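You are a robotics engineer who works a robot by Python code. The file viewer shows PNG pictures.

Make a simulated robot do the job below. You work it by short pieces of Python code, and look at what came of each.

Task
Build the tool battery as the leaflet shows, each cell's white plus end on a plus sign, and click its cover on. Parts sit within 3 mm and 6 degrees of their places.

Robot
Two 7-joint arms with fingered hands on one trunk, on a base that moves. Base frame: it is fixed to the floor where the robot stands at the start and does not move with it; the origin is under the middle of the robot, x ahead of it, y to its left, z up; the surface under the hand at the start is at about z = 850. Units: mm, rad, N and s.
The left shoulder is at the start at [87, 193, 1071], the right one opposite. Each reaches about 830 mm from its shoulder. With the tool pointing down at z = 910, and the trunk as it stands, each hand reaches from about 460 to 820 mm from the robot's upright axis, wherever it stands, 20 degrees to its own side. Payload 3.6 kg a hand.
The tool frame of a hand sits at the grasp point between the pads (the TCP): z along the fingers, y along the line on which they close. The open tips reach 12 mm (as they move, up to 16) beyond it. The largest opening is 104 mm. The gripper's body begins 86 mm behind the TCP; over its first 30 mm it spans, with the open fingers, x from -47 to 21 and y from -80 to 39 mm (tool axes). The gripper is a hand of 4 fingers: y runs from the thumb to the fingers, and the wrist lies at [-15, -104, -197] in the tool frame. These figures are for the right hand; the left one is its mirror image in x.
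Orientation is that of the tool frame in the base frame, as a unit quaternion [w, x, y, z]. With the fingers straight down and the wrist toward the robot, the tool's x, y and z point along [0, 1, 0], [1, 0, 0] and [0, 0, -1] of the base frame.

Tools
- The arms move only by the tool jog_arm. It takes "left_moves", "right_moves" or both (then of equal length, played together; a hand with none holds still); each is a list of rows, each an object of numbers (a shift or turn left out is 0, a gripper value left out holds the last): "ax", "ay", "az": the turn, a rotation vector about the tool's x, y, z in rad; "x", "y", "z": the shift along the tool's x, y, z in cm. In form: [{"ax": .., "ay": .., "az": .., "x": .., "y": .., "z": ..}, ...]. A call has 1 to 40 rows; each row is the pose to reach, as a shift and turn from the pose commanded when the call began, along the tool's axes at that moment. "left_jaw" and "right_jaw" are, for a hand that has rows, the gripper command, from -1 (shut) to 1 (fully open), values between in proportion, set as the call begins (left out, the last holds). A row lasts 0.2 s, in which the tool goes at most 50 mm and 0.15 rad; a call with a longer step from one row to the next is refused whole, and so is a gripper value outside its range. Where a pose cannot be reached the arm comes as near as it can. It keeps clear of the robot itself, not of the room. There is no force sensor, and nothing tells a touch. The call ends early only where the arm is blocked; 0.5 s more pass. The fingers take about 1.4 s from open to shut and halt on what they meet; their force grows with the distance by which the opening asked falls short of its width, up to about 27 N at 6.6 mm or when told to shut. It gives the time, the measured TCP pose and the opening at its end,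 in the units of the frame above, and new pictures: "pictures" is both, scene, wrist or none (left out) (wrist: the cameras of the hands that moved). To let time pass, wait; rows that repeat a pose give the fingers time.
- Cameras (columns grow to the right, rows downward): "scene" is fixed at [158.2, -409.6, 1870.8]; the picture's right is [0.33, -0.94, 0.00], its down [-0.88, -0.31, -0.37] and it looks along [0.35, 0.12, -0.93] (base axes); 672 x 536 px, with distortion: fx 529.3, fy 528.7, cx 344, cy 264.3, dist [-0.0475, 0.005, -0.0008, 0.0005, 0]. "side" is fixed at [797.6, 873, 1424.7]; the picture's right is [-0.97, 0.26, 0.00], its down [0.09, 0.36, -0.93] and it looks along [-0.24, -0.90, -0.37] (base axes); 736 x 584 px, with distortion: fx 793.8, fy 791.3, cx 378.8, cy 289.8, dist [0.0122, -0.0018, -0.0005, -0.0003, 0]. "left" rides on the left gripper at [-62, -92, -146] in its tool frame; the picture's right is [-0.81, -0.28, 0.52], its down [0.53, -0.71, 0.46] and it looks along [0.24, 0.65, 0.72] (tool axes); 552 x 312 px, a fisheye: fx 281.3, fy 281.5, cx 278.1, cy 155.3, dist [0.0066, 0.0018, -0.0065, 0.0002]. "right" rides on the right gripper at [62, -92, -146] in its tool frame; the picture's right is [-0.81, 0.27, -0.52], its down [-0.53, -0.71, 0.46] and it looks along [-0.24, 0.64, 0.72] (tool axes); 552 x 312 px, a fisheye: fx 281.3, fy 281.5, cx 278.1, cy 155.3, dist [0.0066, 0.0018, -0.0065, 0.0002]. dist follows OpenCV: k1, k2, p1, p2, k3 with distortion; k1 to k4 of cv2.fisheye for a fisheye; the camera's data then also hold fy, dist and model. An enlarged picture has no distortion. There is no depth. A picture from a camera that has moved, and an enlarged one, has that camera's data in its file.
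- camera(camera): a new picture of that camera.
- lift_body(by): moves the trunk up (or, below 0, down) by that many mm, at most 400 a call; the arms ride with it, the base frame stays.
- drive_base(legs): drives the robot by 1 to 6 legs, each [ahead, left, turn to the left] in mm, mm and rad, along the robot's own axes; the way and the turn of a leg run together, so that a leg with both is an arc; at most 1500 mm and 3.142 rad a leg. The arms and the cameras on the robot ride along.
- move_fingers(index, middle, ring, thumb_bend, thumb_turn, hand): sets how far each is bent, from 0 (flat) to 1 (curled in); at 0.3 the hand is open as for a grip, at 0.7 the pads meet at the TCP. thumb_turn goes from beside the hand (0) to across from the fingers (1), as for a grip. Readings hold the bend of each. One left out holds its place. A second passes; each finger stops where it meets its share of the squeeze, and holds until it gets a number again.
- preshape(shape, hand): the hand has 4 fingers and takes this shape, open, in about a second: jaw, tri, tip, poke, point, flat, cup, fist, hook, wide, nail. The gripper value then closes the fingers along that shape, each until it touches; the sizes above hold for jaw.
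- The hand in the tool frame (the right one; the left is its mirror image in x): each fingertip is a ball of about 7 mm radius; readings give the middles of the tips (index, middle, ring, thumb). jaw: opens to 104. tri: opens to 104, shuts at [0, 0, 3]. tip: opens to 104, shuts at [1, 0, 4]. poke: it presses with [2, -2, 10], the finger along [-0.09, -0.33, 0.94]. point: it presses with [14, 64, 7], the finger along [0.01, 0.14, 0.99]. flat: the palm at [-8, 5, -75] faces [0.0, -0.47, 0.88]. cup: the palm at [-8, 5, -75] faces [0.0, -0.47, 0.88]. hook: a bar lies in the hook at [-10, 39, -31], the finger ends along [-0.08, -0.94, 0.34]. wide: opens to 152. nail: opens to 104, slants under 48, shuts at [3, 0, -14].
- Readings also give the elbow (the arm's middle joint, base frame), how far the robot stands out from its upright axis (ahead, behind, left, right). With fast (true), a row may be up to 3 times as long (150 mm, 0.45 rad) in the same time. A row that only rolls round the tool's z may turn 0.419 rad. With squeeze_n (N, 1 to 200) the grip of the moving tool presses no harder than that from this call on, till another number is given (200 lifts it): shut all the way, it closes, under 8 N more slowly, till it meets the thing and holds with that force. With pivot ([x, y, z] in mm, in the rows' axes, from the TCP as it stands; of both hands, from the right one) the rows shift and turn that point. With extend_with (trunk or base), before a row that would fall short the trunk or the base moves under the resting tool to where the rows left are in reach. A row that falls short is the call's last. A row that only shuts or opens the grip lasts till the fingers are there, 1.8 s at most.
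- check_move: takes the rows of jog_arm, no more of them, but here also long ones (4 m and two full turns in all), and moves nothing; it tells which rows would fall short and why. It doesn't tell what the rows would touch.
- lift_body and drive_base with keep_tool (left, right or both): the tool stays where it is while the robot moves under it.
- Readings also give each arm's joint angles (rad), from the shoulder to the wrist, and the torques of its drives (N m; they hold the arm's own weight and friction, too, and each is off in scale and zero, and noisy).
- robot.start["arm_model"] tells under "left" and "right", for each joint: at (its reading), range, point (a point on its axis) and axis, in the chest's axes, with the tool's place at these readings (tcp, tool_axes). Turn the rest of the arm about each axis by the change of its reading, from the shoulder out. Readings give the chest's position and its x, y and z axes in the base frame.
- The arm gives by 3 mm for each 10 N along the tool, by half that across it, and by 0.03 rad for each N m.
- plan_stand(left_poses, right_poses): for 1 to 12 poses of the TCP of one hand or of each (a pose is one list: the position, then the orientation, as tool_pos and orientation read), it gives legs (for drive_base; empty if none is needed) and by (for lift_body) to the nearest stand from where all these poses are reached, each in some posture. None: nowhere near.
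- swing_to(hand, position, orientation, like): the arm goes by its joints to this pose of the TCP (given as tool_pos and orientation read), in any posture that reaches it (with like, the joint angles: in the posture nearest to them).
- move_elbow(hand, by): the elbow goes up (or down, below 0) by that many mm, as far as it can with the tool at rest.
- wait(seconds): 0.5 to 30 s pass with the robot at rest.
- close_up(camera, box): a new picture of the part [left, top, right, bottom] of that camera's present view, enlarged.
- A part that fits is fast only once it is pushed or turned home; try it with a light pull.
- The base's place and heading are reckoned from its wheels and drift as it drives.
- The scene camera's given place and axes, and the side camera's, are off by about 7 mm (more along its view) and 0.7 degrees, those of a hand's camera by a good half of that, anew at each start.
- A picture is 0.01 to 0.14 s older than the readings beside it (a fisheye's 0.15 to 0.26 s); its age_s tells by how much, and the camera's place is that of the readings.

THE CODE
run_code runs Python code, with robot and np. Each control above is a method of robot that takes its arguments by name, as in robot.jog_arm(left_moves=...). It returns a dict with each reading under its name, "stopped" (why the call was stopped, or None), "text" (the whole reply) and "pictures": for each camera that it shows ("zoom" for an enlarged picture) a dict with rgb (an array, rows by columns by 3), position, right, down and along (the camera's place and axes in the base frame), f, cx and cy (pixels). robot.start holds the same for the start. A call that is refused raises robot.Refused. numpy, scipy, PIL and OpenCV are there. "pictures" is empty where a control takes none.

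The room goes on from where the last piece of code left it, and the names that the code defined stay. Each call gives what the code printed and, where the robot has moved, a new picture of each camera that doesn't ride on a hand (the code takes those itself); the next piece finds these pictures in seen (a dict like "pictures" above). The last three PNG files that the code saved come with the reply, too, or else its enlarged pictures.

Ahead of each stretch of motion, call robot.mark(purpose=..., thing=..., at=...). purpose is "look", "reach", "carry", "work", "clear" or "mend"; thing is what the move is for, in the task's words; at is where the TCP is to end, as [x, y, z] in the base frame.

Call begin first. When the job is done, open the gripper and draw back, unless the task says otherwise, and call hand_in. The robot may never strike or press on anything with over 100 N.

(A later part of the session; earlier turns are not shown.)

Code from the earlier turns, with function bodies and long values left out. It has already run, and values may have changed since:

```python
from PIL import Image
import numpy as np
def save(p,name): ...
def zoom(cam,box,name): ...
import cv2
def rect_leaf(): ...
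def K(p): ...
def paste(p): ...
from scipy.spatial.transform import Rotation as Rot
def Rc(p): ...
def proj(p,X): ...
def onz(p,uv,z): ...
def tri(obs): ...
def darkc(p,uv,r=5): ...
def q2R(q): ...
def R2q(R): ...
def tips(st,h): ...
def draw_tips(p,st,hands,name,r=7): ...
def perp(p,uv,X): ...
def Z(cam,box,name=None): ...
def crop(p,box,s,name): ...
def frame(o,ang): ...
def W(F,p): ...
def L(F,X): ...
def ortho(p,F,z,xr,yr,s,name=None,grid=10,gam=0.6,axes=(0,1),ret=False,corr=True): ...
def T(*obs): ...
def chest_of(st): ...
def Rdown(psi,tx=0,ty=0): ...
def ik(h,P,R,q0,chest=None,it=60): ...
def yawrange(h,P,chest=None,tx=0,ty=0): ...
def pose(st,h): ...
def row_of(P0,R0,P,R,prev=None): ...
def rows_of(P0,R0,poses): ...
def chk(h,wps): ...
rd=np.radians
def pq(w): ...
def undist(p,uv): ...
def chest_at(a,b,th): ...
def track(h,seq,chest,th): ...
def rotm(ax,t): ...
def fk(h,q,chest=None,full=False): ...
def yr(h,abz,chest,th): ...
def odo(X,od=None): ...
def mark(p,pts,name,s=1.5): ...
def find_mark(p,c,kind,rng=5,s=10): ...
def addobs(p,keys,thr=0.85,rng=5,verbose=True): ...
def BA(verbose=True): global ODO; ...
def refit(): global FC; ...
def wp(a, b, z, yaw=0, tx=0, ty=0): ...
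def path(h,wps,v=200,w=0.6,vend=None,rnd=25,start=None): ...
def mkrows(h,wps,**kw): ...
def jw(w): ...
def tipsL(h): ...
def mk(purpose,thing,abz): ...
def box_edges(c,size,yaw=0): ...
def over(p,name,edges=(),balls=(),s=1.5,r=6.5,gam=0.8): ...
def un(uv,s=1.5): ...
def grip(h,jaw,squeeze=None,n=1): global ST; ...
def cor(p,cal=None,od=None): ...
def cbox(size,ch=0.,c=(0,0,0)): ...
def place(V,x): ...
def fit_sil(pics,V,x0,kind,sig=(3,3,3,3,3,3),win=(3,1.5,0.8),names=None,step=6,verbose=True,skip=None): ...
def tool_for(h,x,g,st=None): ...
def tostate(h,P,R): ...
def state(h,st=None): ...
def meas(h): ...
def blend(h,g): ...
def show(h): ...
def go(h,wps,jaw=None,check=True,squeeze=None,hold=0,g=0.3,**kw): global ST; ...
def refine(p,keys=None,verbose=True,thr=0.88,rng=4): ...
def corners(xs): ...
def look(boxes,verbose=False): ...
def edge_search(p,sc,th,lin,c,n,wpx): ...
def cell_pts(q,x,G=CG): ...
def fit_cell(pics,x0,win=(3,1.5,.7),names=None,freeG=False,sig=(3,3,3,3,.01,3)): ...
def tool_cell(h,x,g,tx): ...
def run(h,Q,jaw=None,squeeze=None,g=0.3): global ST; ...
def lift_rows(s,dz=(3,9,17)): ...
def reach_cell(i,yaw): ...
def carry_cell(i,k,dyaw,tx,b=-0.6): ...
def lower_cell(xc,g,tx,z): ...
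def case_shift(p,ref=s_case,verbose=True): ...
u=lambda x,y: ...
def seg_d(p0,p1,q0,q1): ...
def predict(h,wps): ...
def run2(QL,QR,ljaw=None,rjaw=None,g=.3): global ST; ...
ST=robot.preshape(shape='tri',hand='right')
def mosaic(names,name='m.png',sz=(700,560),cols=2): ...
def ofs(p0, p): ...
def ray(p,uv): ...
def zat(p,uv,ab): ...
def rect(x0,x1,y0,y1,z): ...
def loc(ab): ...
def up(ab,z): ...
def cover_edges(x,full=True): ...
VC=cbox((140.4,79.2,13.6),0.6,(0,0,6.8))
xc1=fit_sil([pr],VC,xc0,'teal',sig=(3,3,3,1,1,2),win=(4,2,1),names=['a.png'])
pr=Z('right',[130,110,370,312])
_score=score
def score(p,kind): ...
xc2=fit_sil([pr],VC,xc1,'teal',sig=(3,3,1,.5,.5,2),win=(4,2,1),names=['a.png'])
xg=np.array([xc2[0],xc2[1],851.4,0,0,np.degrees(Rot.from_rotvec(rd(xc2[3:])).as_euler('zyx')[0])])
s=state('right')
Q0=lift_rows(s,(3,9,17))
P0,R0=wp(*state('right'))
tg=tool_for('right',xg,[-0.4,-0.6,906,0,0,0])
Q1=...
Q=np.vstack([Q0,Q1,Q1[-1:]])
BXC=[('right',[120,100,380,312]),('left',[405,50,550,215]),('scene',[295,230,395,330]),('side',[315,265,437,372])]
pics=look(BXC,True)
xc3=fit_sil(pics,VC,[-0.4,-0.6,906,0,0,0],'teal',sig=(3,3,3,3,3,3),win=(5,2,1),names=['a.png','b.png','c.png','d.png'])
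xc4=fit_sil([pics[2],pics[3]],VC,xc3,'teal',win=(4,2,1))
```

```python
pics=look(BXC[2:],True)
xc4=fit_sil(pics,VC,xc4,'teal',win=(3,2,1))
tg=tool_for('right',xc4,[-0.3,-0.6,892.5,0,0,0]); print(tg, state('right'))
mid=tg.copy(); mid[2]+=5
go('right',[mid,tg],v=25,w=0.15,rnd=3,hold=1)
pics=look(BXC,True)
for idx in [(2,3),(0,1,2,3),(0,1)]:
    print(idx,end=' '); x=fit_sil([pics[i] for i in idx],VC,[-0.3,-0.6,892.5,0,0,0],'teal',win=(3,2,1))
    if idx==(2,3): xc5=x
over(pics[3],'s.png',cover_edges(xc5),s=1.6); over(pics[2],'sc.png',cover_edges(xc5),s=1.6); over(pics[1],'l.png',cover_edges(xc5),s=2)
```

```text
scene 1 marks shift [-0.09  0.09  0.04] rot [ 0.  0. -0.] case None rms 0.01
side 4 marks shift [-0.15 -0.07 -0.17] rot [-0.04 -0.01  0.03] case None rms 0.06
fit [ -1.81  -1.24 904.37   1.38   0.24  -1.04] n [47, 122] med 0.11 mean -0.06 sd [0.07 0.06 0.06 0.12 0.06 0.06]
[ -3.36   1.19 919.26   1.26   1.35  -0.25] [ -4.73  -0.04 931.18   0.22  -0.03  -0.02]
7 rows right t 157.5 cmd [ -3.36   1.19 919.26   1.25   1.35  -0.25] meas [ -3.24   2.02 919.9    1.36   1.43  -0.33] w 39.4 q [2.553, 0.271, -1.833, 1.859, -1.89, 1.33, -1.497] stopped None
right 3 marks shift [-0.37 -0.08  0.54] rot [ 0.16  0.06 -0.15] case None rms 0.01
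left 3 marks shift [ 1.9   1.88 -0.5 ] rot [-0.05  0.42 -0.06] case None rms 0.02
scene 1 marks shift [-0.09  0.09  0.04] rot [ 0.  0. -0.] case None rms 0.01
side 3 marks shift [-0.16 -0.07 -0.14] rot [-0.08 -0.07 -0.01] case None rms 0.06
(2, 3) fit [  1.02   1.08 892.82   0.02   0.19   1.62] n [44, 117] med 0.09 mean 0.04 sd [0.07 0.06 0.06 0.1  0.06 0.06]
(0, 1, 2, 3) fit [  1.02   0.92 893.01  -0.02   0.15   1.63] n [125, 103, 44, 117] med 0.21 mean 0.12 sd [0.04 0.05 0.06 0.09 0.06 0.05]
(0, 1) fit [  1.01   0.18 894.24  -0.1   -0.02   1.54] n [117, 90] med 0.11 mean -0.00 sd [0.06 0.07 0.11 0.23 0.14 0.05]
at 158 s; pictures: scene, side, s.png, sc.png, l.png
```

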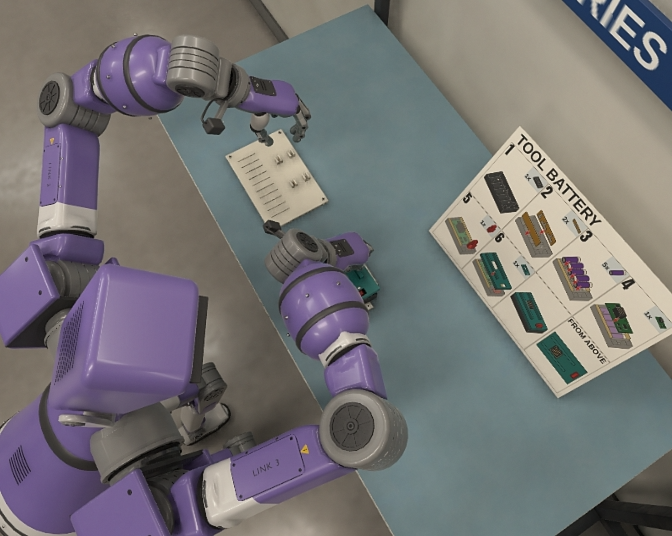

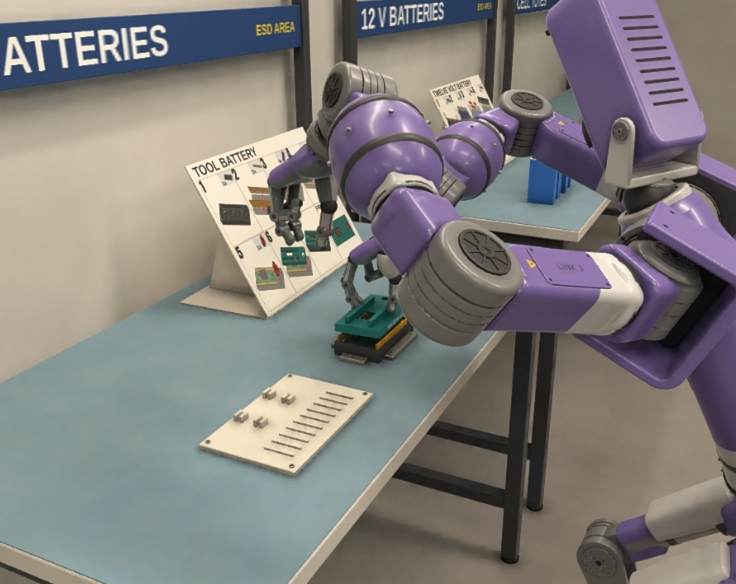

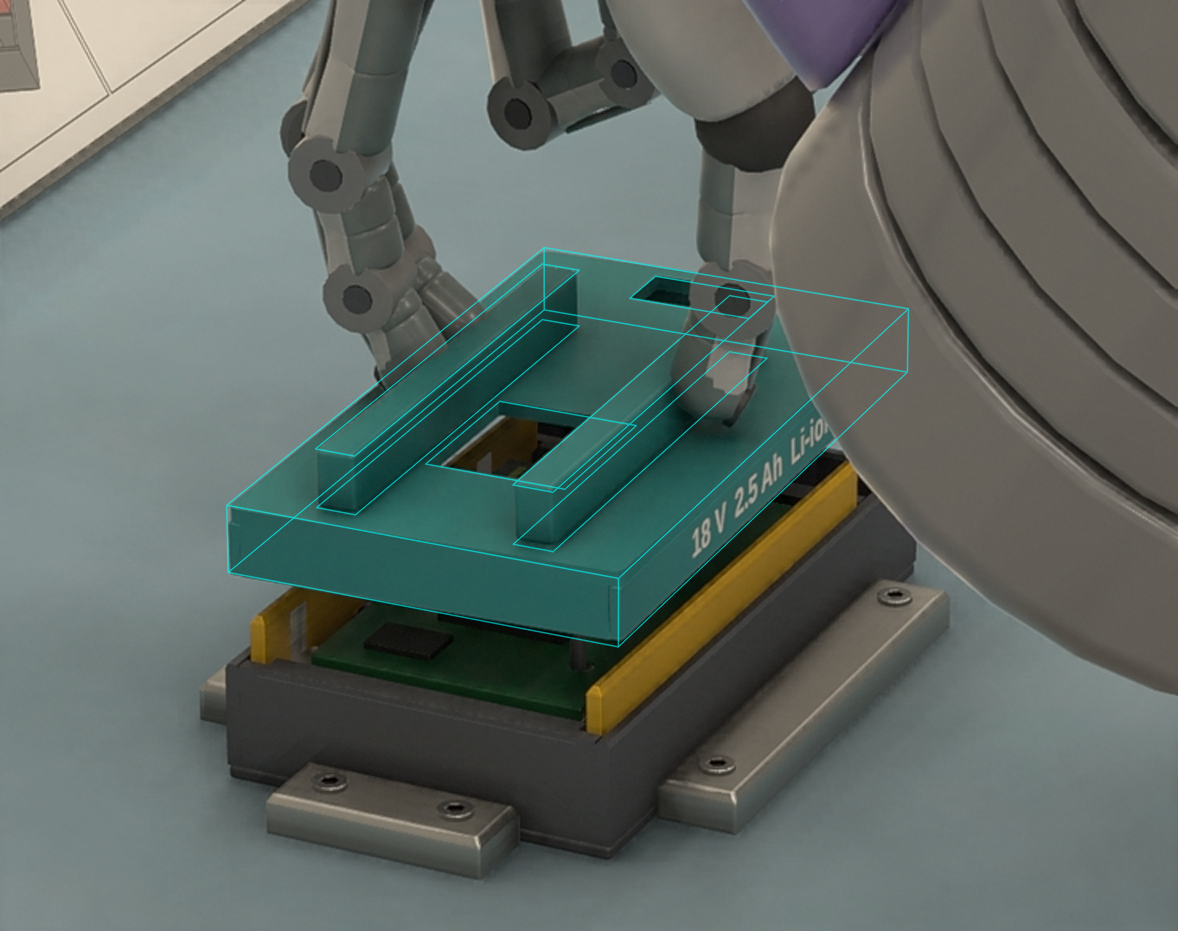

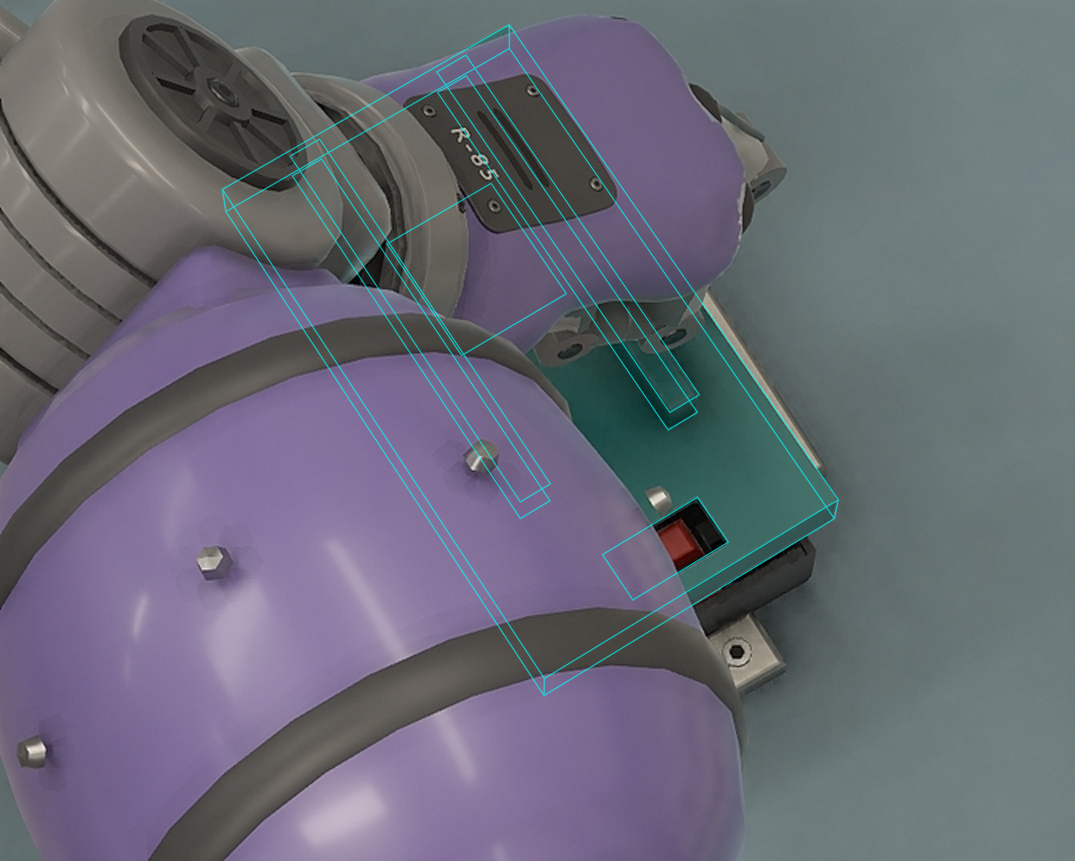

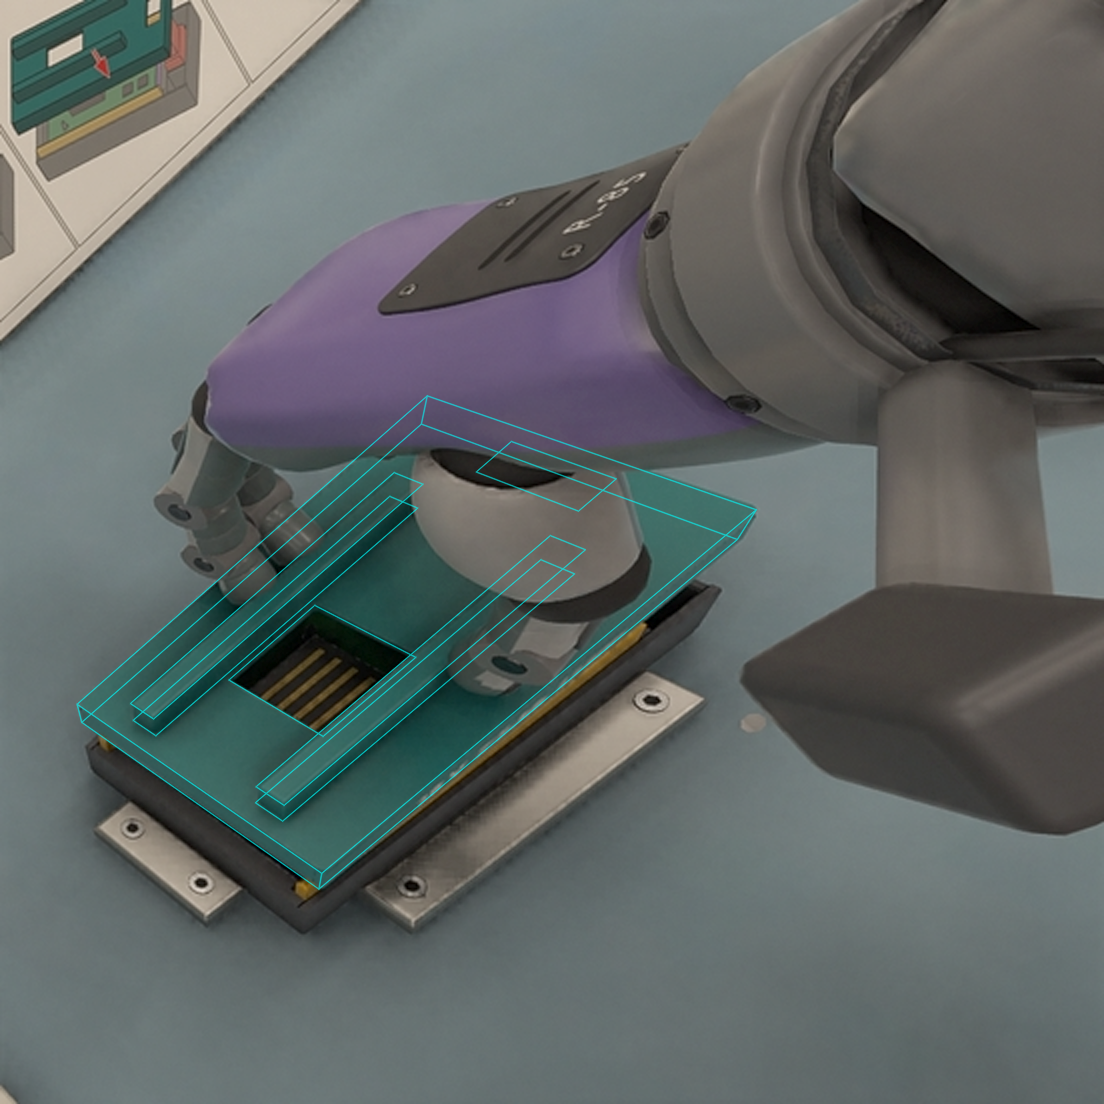

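```python
print(ST['right_fingertips'])
xm=np.array([1.02,0.95,892.9,0,0.15,1.62])
tg=tool_for('right',xm,[-0.2,-0.5,891.3,0,0,0.1]); print(tg, state('right'))
go('right',[tg],v=15,w=0.12,hold=2,g=0.1)
print(ST['right_fingertips'])
def fitC(x0,show=True,verbose=False):
    global pics
    pics=look(BXC,verbose); out=None
    for idx in [(2,3),(0,1,2,3),(0,1)]:
        print(idx,end=' '); x=fit_sil([pics[i] for i in idx],VC,x0,'teal',win=(3,2,1))
        if idx==(2,3): out=x
    if show:
        for i,n in enumerate('abcd'): over(pics[i],n+'.png',cover_edges(out),s=1.5)
        mosaic(['a.png','b.png','c.png','d.png'],sz=(850,750))
    return out
xc6=fitC([-0.2,-0.5,891.3,0,0,0.1])
```

```text
[[9.8, 27.0, 4.1], [-9.2, 27.7, 3.0], [-24.4, -3.8, -66.7], [-0.6, -30.1, 3.4]]
[ -4.6    0.1  917.84  -0.24   1.37  -0.42] [ -3.32   1.44 919.45   1.28   1.37  -0.27]
6 rows right t 158.8 cmd [ -4.6    0.1  917.84  -0.25   1.37  -0.42] meas [ -4.77   2.29 919.1   -0.03   1.48  -0.2 ] w 39.8 q [2.552, 0.258, -1.834, 1.859, -1.892, 1.344, -1.466] stopped None
[[9.8, 27.0, 4.1], [-8.5, 26.8, 3.1], [-24.4, -3.8, -66.7], [-0.7, -30.8, 2.9]]
(2, 3) fit [ -0.17  -0.74 890.92   0.23  -0.55  -0.24] n [43, 118] med 0.09 mean 0.02 sd [0.07 0.06 0.06 0.1  0.06 0.06]
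(0, 1, 2, 3) fit [ -0.08  -1.03 891.22   0.11  -0.64  -0.22] n [125, 103, 42, 120] med 0.21 mean 0.07 sd [0.04 0.05 0.07 0.09 0.07 0.05]
(0, 1) fit [ -0.36  -1.76 892.4   -0.06  -0.12   0.22] n [115, 90] med 0.14 mean -0.01 sd [0.07 0.07 0.12 0.28 0.16 0.05]
at 159 s; pictures: scene, side, m.png
```

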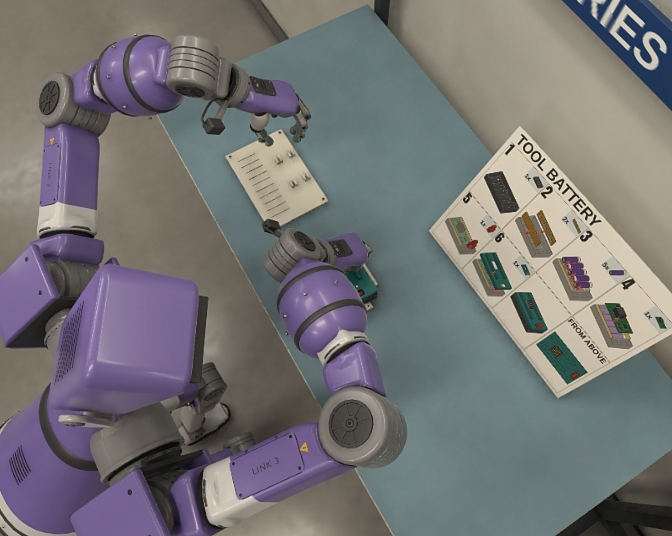

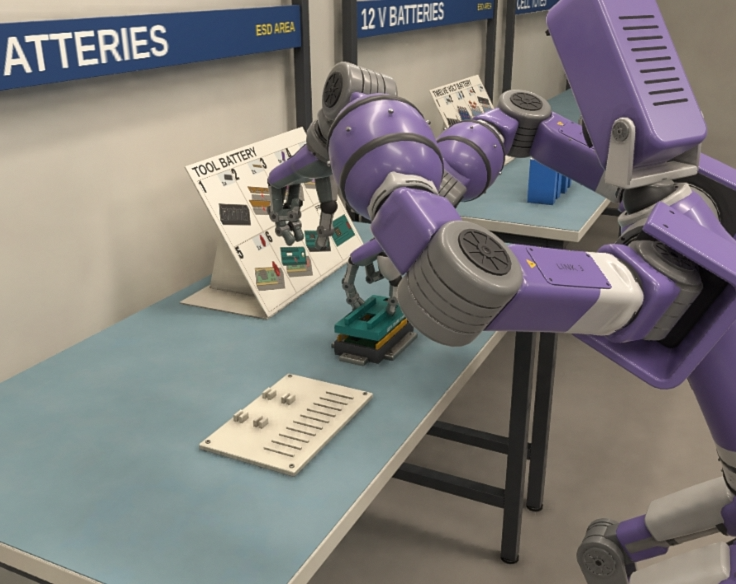

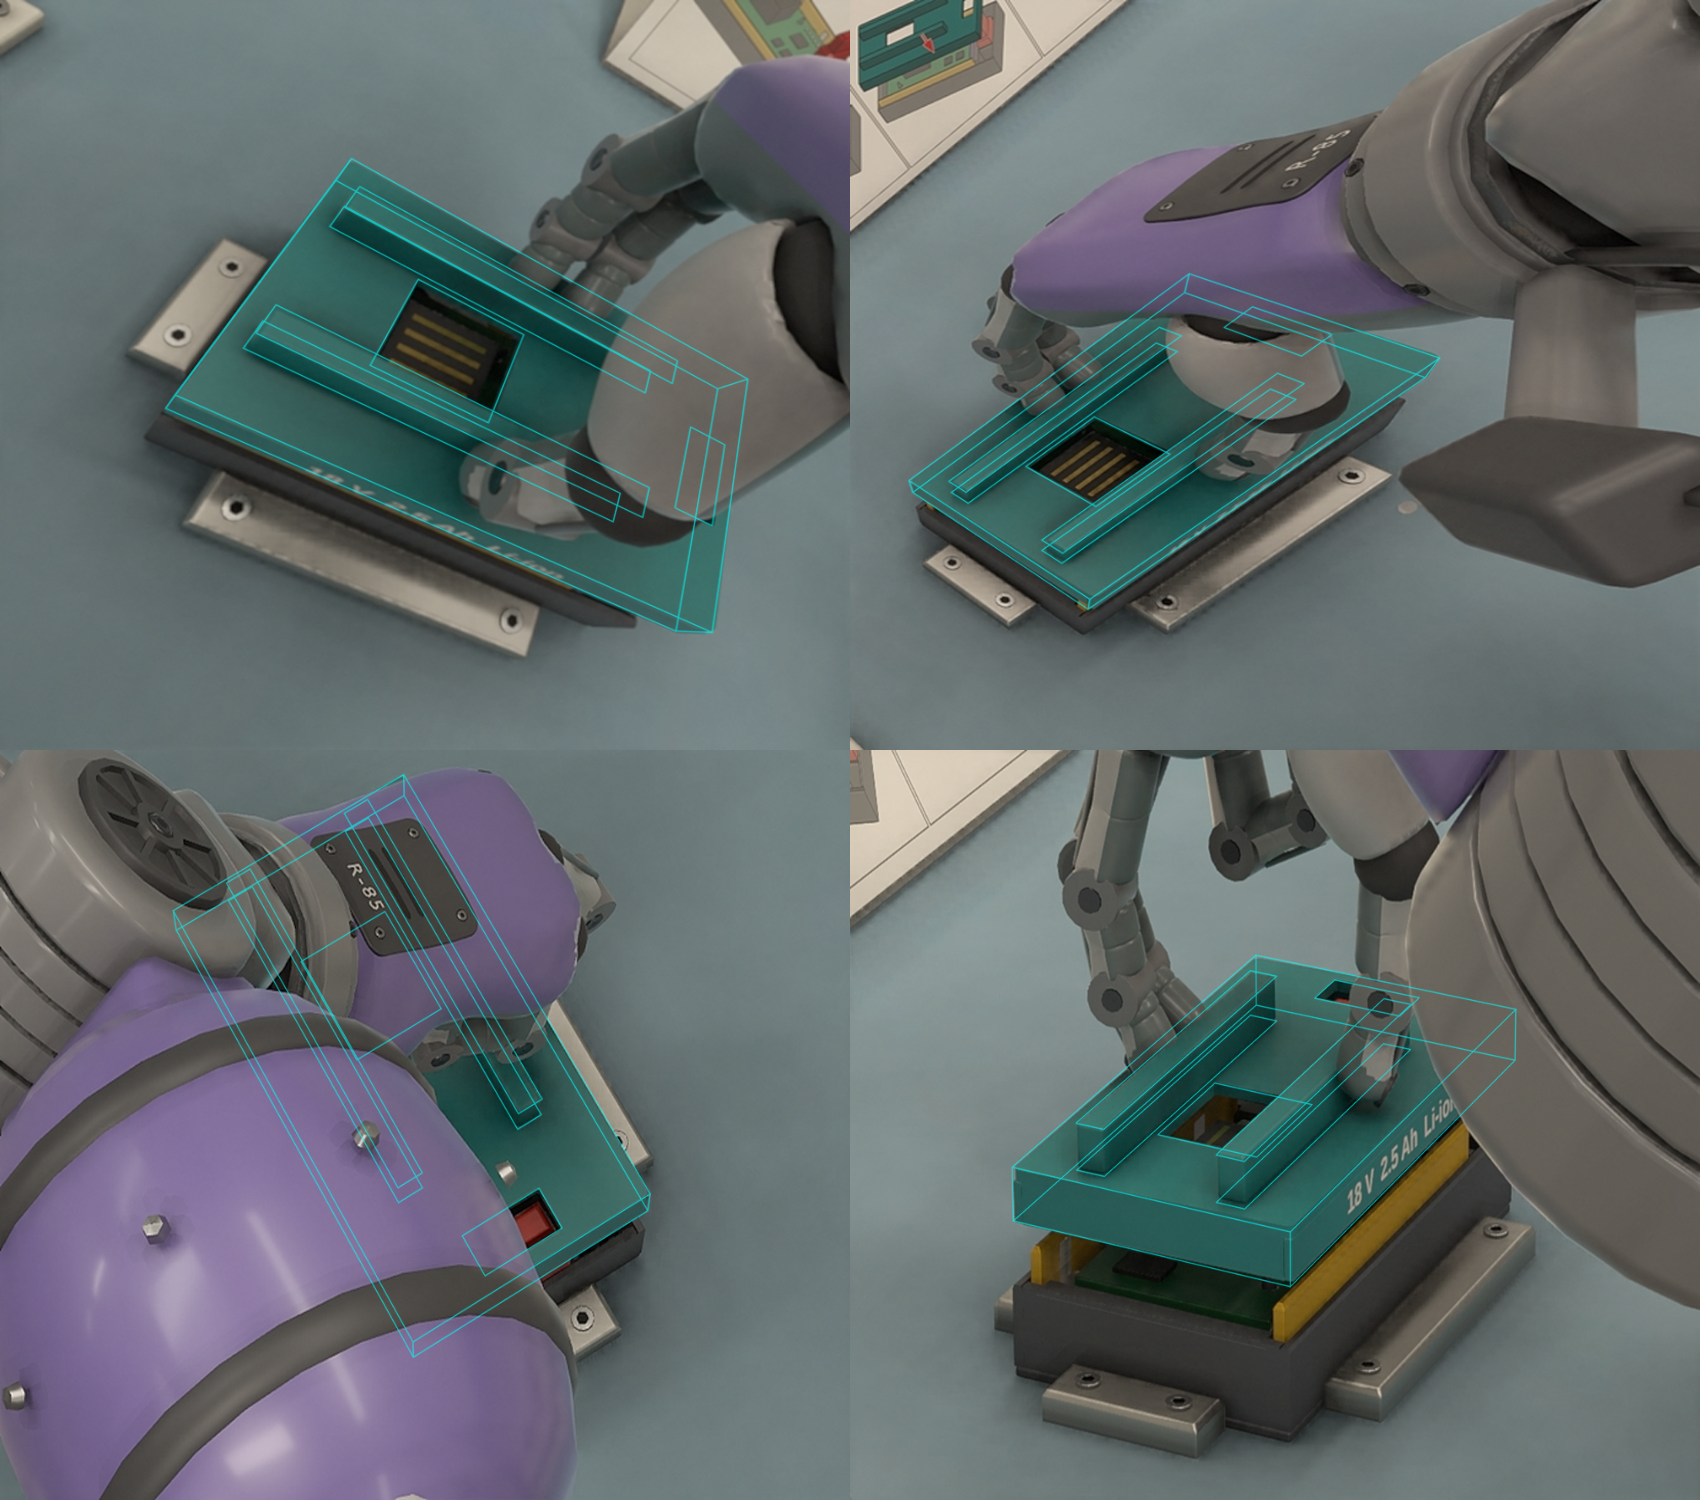

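```python
s=state('right'); s1=s+[-0.1,0.15,-11,0.2,0,0]
go('right',[s1],v=18,w=0.12,hold=1,g=0.0)
print(ST['right_fingertips'])
xc7=fitC([-0.2,-0.6,880,0,0,0])
```

```text
7 rows right t 160.4 cmd [ -4.72   0.47 906.97  -0.03   1.38  -0.4 ] meas [ -5.45   0.15 905.8   -0.03   1.48  -0.2 ] w 40.1 q [2.532, 0.257, -1.848, 1.864, -1.916, 1.335, -1.45] stopped None
[[9.8, 27.0, 4.1], [-8.5, 26.8, 3.1], [-24.4, -3.8, -66.7], [-0.7, -30.8, 2.9]]
(2, 3) fit [  0.06  -0.45 880.09   0.21  -0.96  -0.5 ] n [43, 118] med 0.07 mean 0.04 sd [0.06 0.06 0.06 0.09 0.06 0.05]
(0, 1, 2, 3) fit [  0.08  -0.96 880.69   0.31  -1.23  -0.65] n [121, 92, 42, 117] med 0.25 mean 0.09 sd [0.05 0.06 0.08 0.09 0.08 0.05]
(0, 1) fit [ -0.12  -1.27 881.58   0.48  -1.27  -0.51] n [123, 86] med 0.16 mean -0.11 sd [0.09 0.08 0.14 0.3  0.18 0.05]
at 160 s; pictures: scene, side, m.png
```

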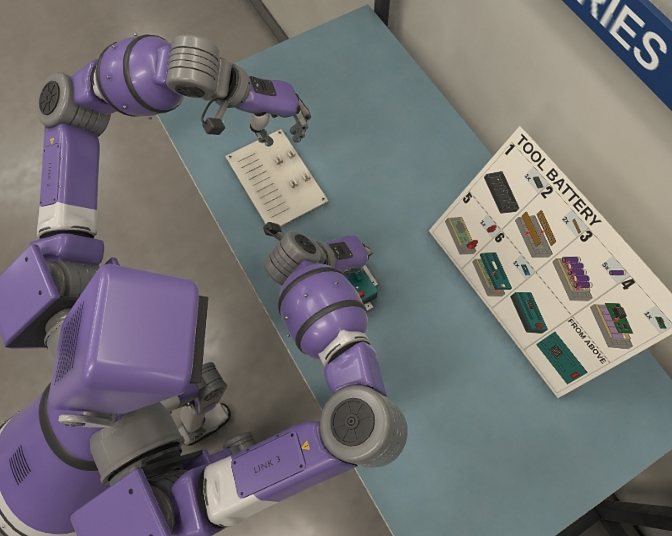

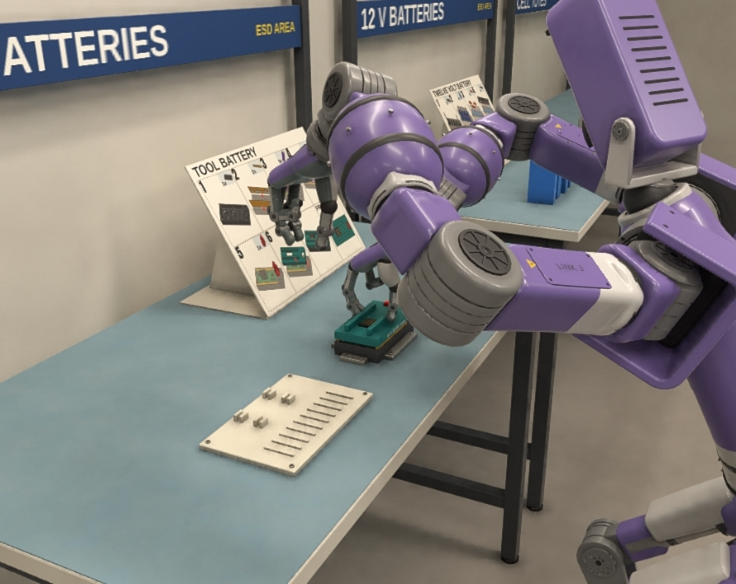

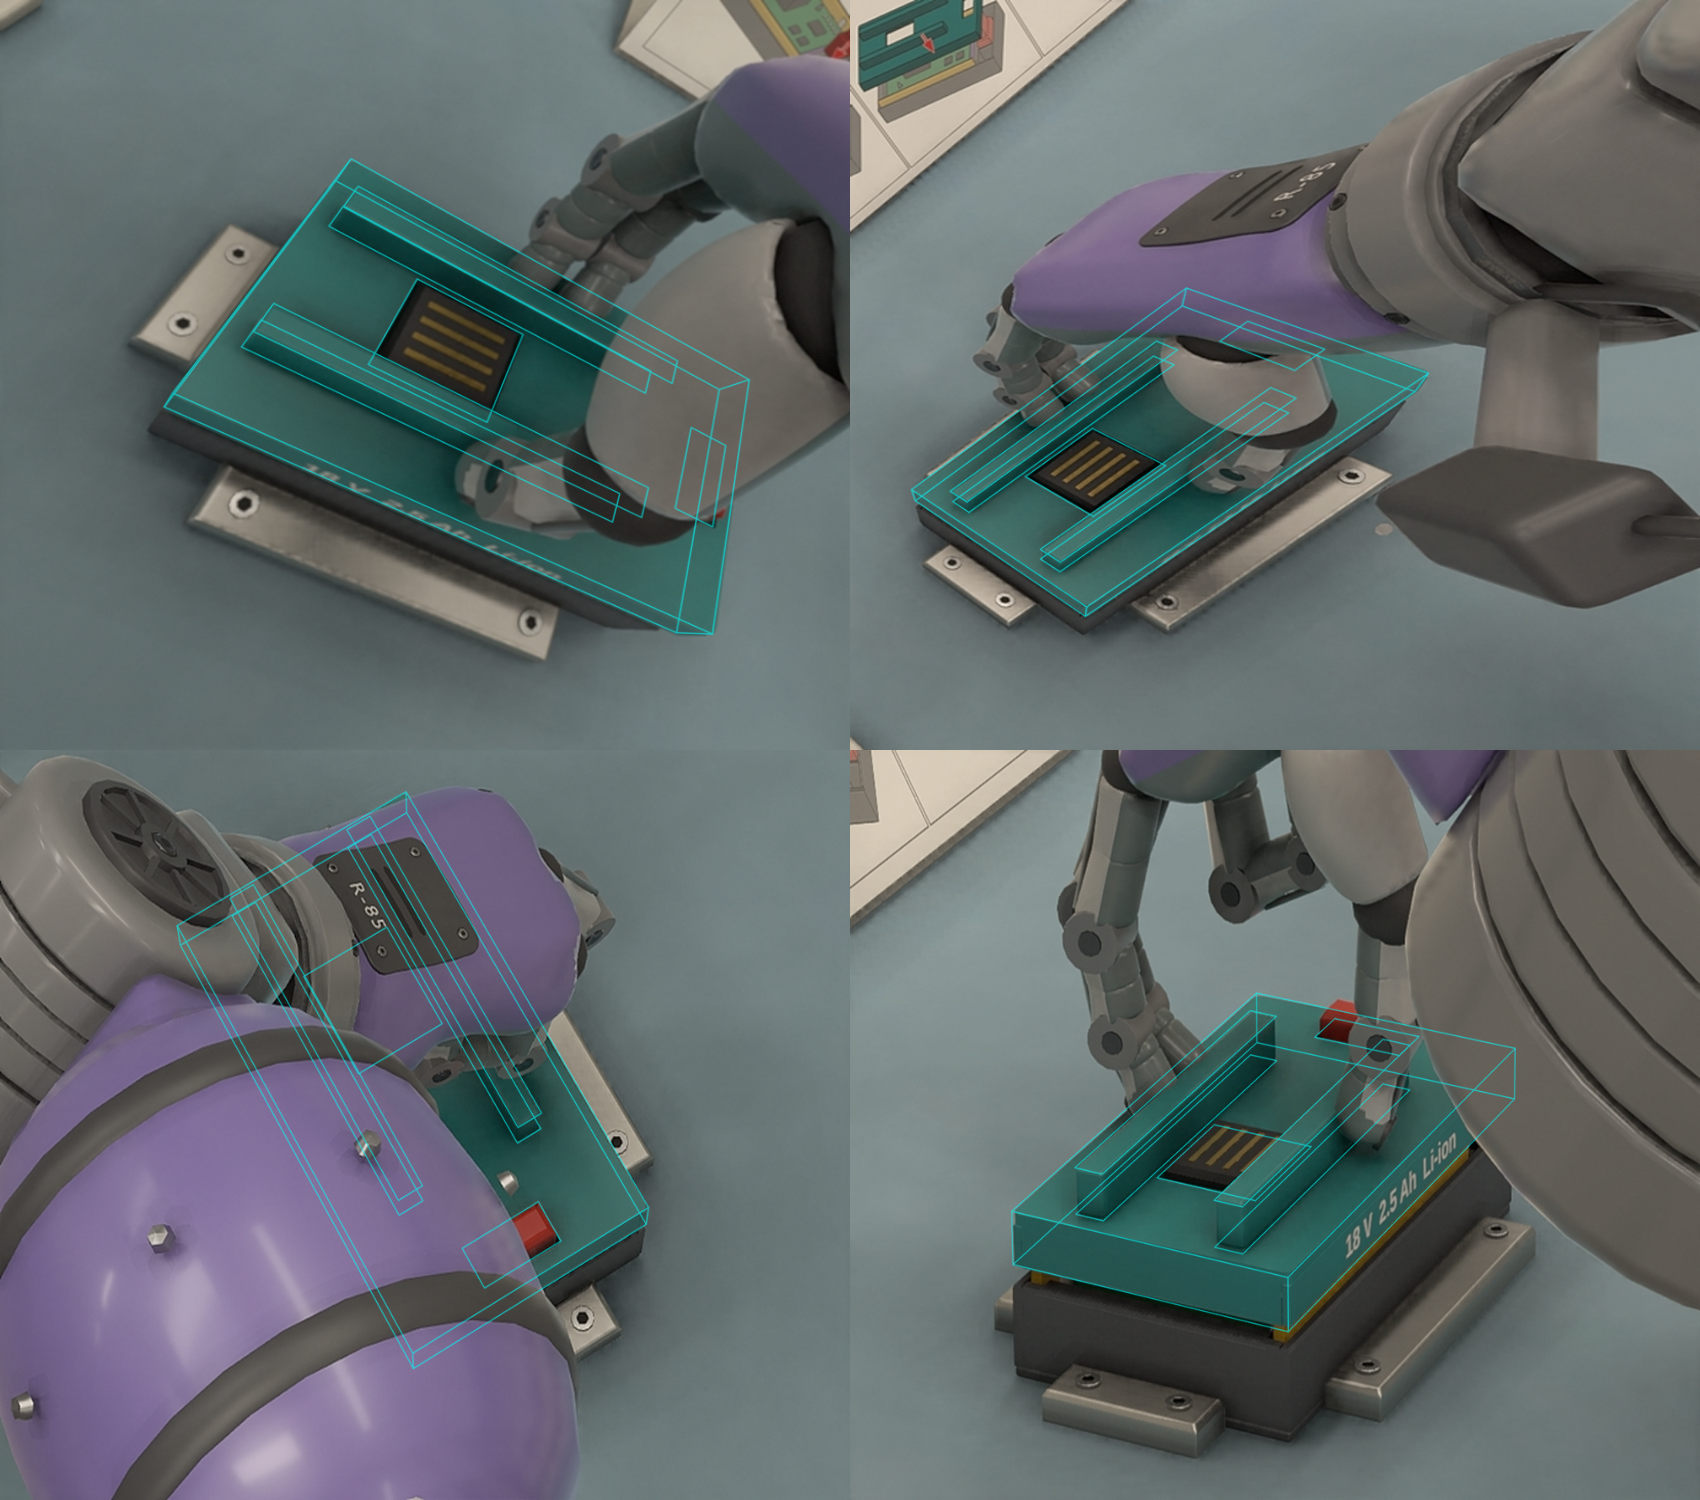

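```python
tq0=np.array(ST['right_joint torques']); print(tq0)
tg=tool_for('right',xc7,[-0.4,-0.4,874.0,0,0,-0.1]); print(tg, state('right'))
go('right',[tg],v=15,w=0.1,hold=1,g=0.0)
print(ST['right_fingertips'], ST['right_joint torques'])
xc8=fitC([-0.4,-0.4,874.3,0,0,0],show=False)
def gap(name='g.png'):
    p=Z('side',[326,296,416,368]); im=cv2.resize(p['rgb'],None,fx=1.6,fy=1.6,interpolation=cv2.INTER_CUBIC); Image.fromarray((255*(im/255.)**.7).astype(np.uint8)).save(name); return p
g0=gap()
```

```text
[15.24  1.53  5.03 -1.39 -0.78 -0.08  0.1 ]
[ -4.73   0.59 900.95   0.39   1.59   0.56] [ -4.72   0.47 906.97  -0.03   1.38  -0.4 ]
6 rows right t 161.7 cmd [ -4.73   0.59 900.95   0.4    1.59   0.56] meas [ -3.52   1.12 902.     0.45   1.35   0.63] w 40.3 q [2.52, 0.265, -1.852, 1.871, -1.934, 1.318, -1.447] stopped None
[[9.8, 27.0, 4.1], [-8.3, 27.2, 3.5], [-24.4, -3.8, -66.7], [-0.7, -30.8, 2.9]] [14.45, 1.71, 4.48, -0.75, -0.38, -0.1, 0.01]
(2, 3) fit [ -0.75  -0.23 875.39   0.73  -0.05  -0.12] n [50, 122] med 0.10 mean 0.04 sd [0.07 0.06 0.06 0.09 0.06 0.05]
(0, 1, 2, 3) fit [ -0.75  -0.36 875.57   0.75  -0.12  -0.16] n [118, 88, 50, 122] med 0.18 mean 0.12 sd [0.04 0.06 0.07 0.08 0.07 0.05]
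(0, 1) fit [ -0.71  -0.93 876.58   1.18  -0.51  -0.16] n [118, 86] med 0.11 mean -0.09 sd [0.06 0.07 0.12 0.28 0.17 0.04]
at 162 s; pictures: scene, side, g.png
```

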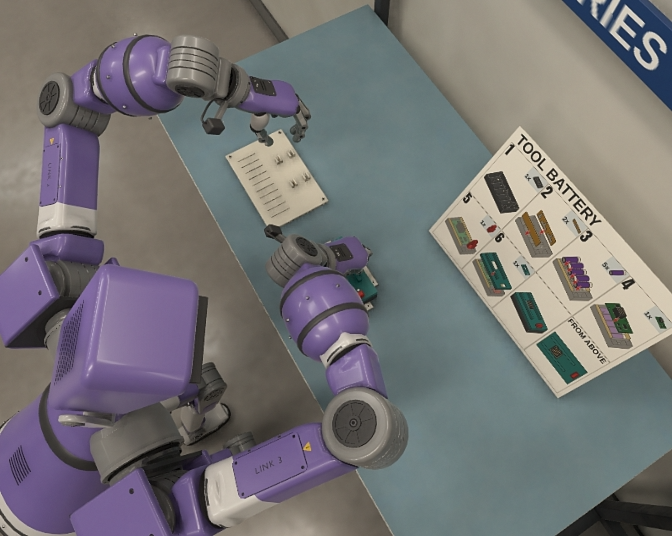

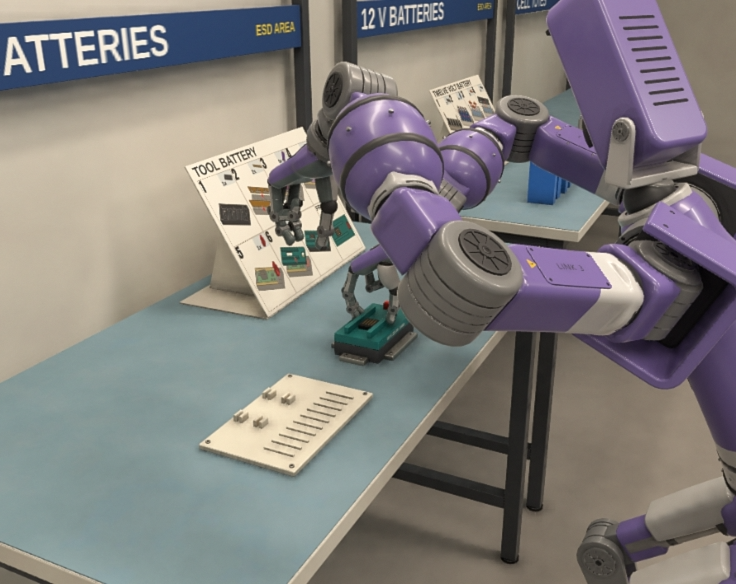

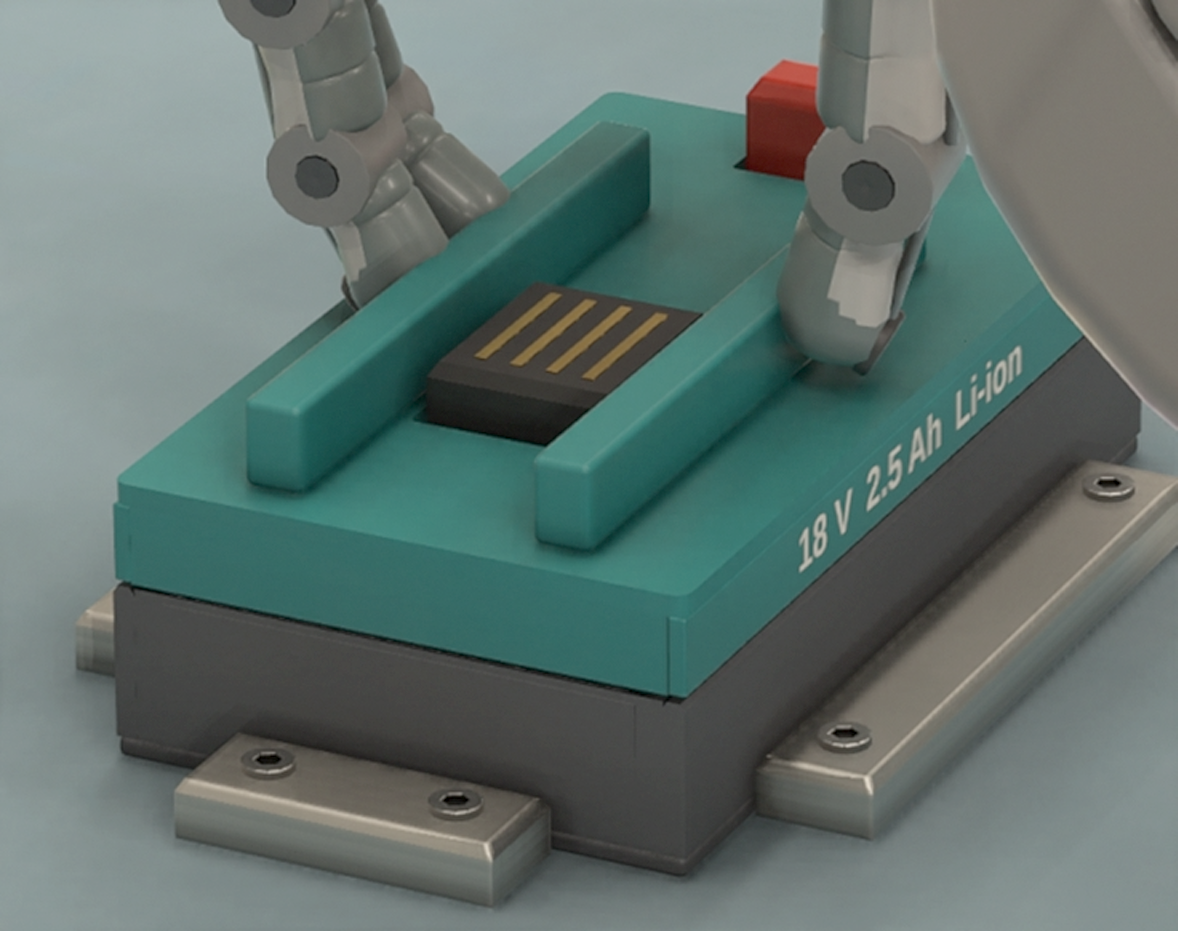

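```python
s_rest=state('right').copy()
mk('work','cover',[s_rest[0],s_rest[1],s_rest[2]-2])
go('right',[s_rest+[0,0,-11,0,0,0]],v=16,w=0.1,hold=1,g=0.0)
print(ST['right_fingertips'], ST['right_joint torques'])
xc9=fitC([-0.4,-0.4,874.3,0,0,0],show=False)
g1=gap()
```

```text
7 rows right t 163.2 cmd [ -4.73   0.59 889.95   0.41   1.59   0.56] meas [ -4.47   0.84 898.8    0.45   0.79   0.75] w 41.9 q [2.512, 0.267, -1.855, 1.874, -1.953, 1.312, -1.436] stopped None
[[9.8, 27.0, 4.1], [-9.1, 26.9, 3.6], [-24.4, -3.8, -66.7], [0.9, -31.2, 2.5]] [7.67, -0.18, 0.26, 0.75, 0.7, -0.02, -0.11]
(2, 3) fit [ -0.57   0.15 874.34   1.01   0.02  -0.06] n [52, 122] med 0.08 mean 0.05 sd [0.07 0.05 0.06 0.09 0.05 0.05]
(0, 1, 2, 3) fit [ -0.56  -0.03 874.57   1.04  -0.06  -0.11] n [121, 83, 52, 124] med 0.18 mean 0.13 sd [0.04 0.06 0.07 0.08 0.07 0.05]
(0, 1) fit [ -0.47  -0.5  875.4    1.79  -0.62  -0.13] n [116, 81] med 0.13 mean -0.07 sd [0.06 0.06 0.11 0.28 0.17 0.04]
at 163 s; pictures: scene, side, g.png
```

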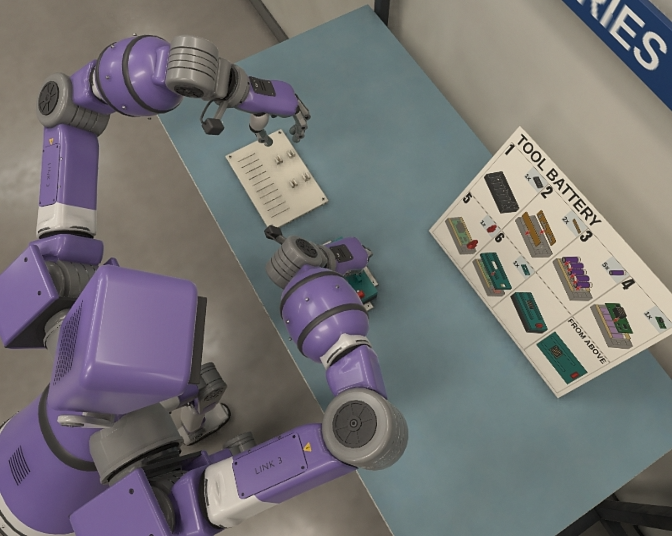

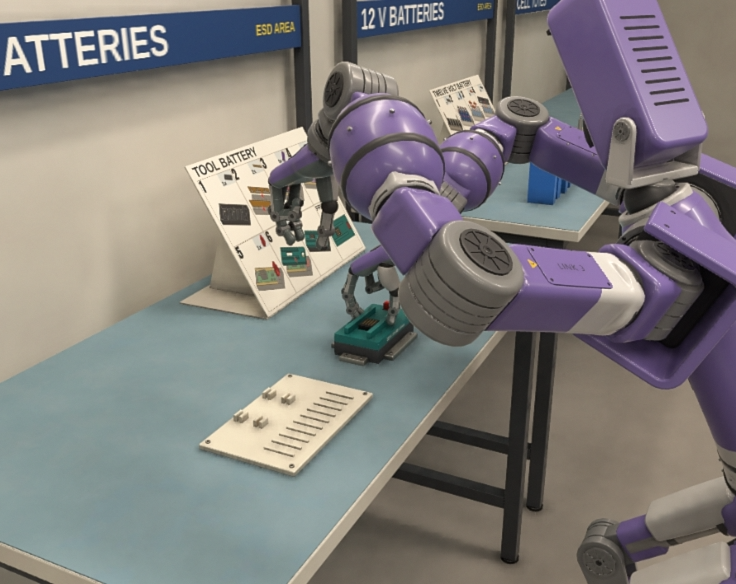

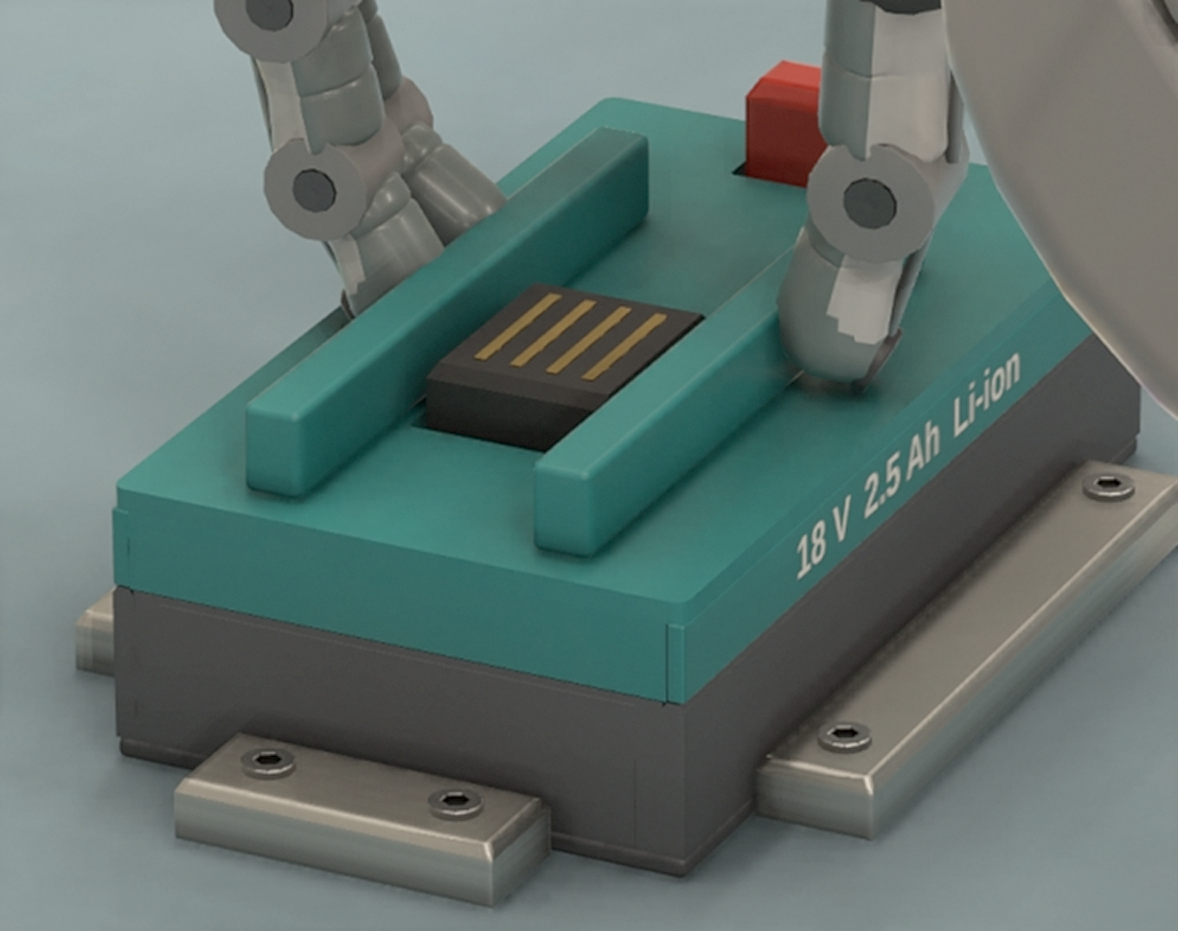

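```python
s_pull=s_rest.copy(); s_pull[2]=904.0
mk('work','cover',s_pull)
go('right',[s_pull],v=20,w=0.1,hold=1,g=0.0)
print(ST['right_fingertips'], ST['right_joint torques'])
xc10=fitC([-0.4,-0.4,876,0,0,0],show=False)
g2=gap()
```

```text
8 rows right t 165.0 cmd [ -4.73   0.59 904.     0.41   1.59   0.56] meas [ -4.44   1.13 902.5    0.45   1.55   0.47] w 41.1 q [2.519, 0.265, -1.848, 1.868, -1.932, 1.321, -1.452] stopped None
[[9.8, 27.0, 4.1], [-8.4, 26.7, 4.4], [-24.4, -3.8, -66.7], [-0.4, -30.1, 3.4]] [17.77, 2.4, 6.71, -1.93, -0.84, -0.07, 0.01]
(2, 3) fit [ -0.29   0.32 875.43   0.41  -0.3    0.05] n [47, 120] med 0.08 mean 0.03 sd [0.07 0.06 0.06 0.09 0.06 0.05]
(0, 1, 2, 3) fit [ -0.25   0.18 875.56   0.36  -0.39   0.02] n [117, 90, 46, 120] med 0.14 mean 0.11 sd [0.04 0.05 0.06 0.08 0.06 0.05]
(0, 1) fit [ -0.18  -0.35 876.27   0.87  -0.74  -0.06] n [116, 86] med 0.13 mean -0.07 sd [0.06 0.07 0.12 0.28 0.18 0.05]
at 165 s; pictures: scene, side, g.png
```

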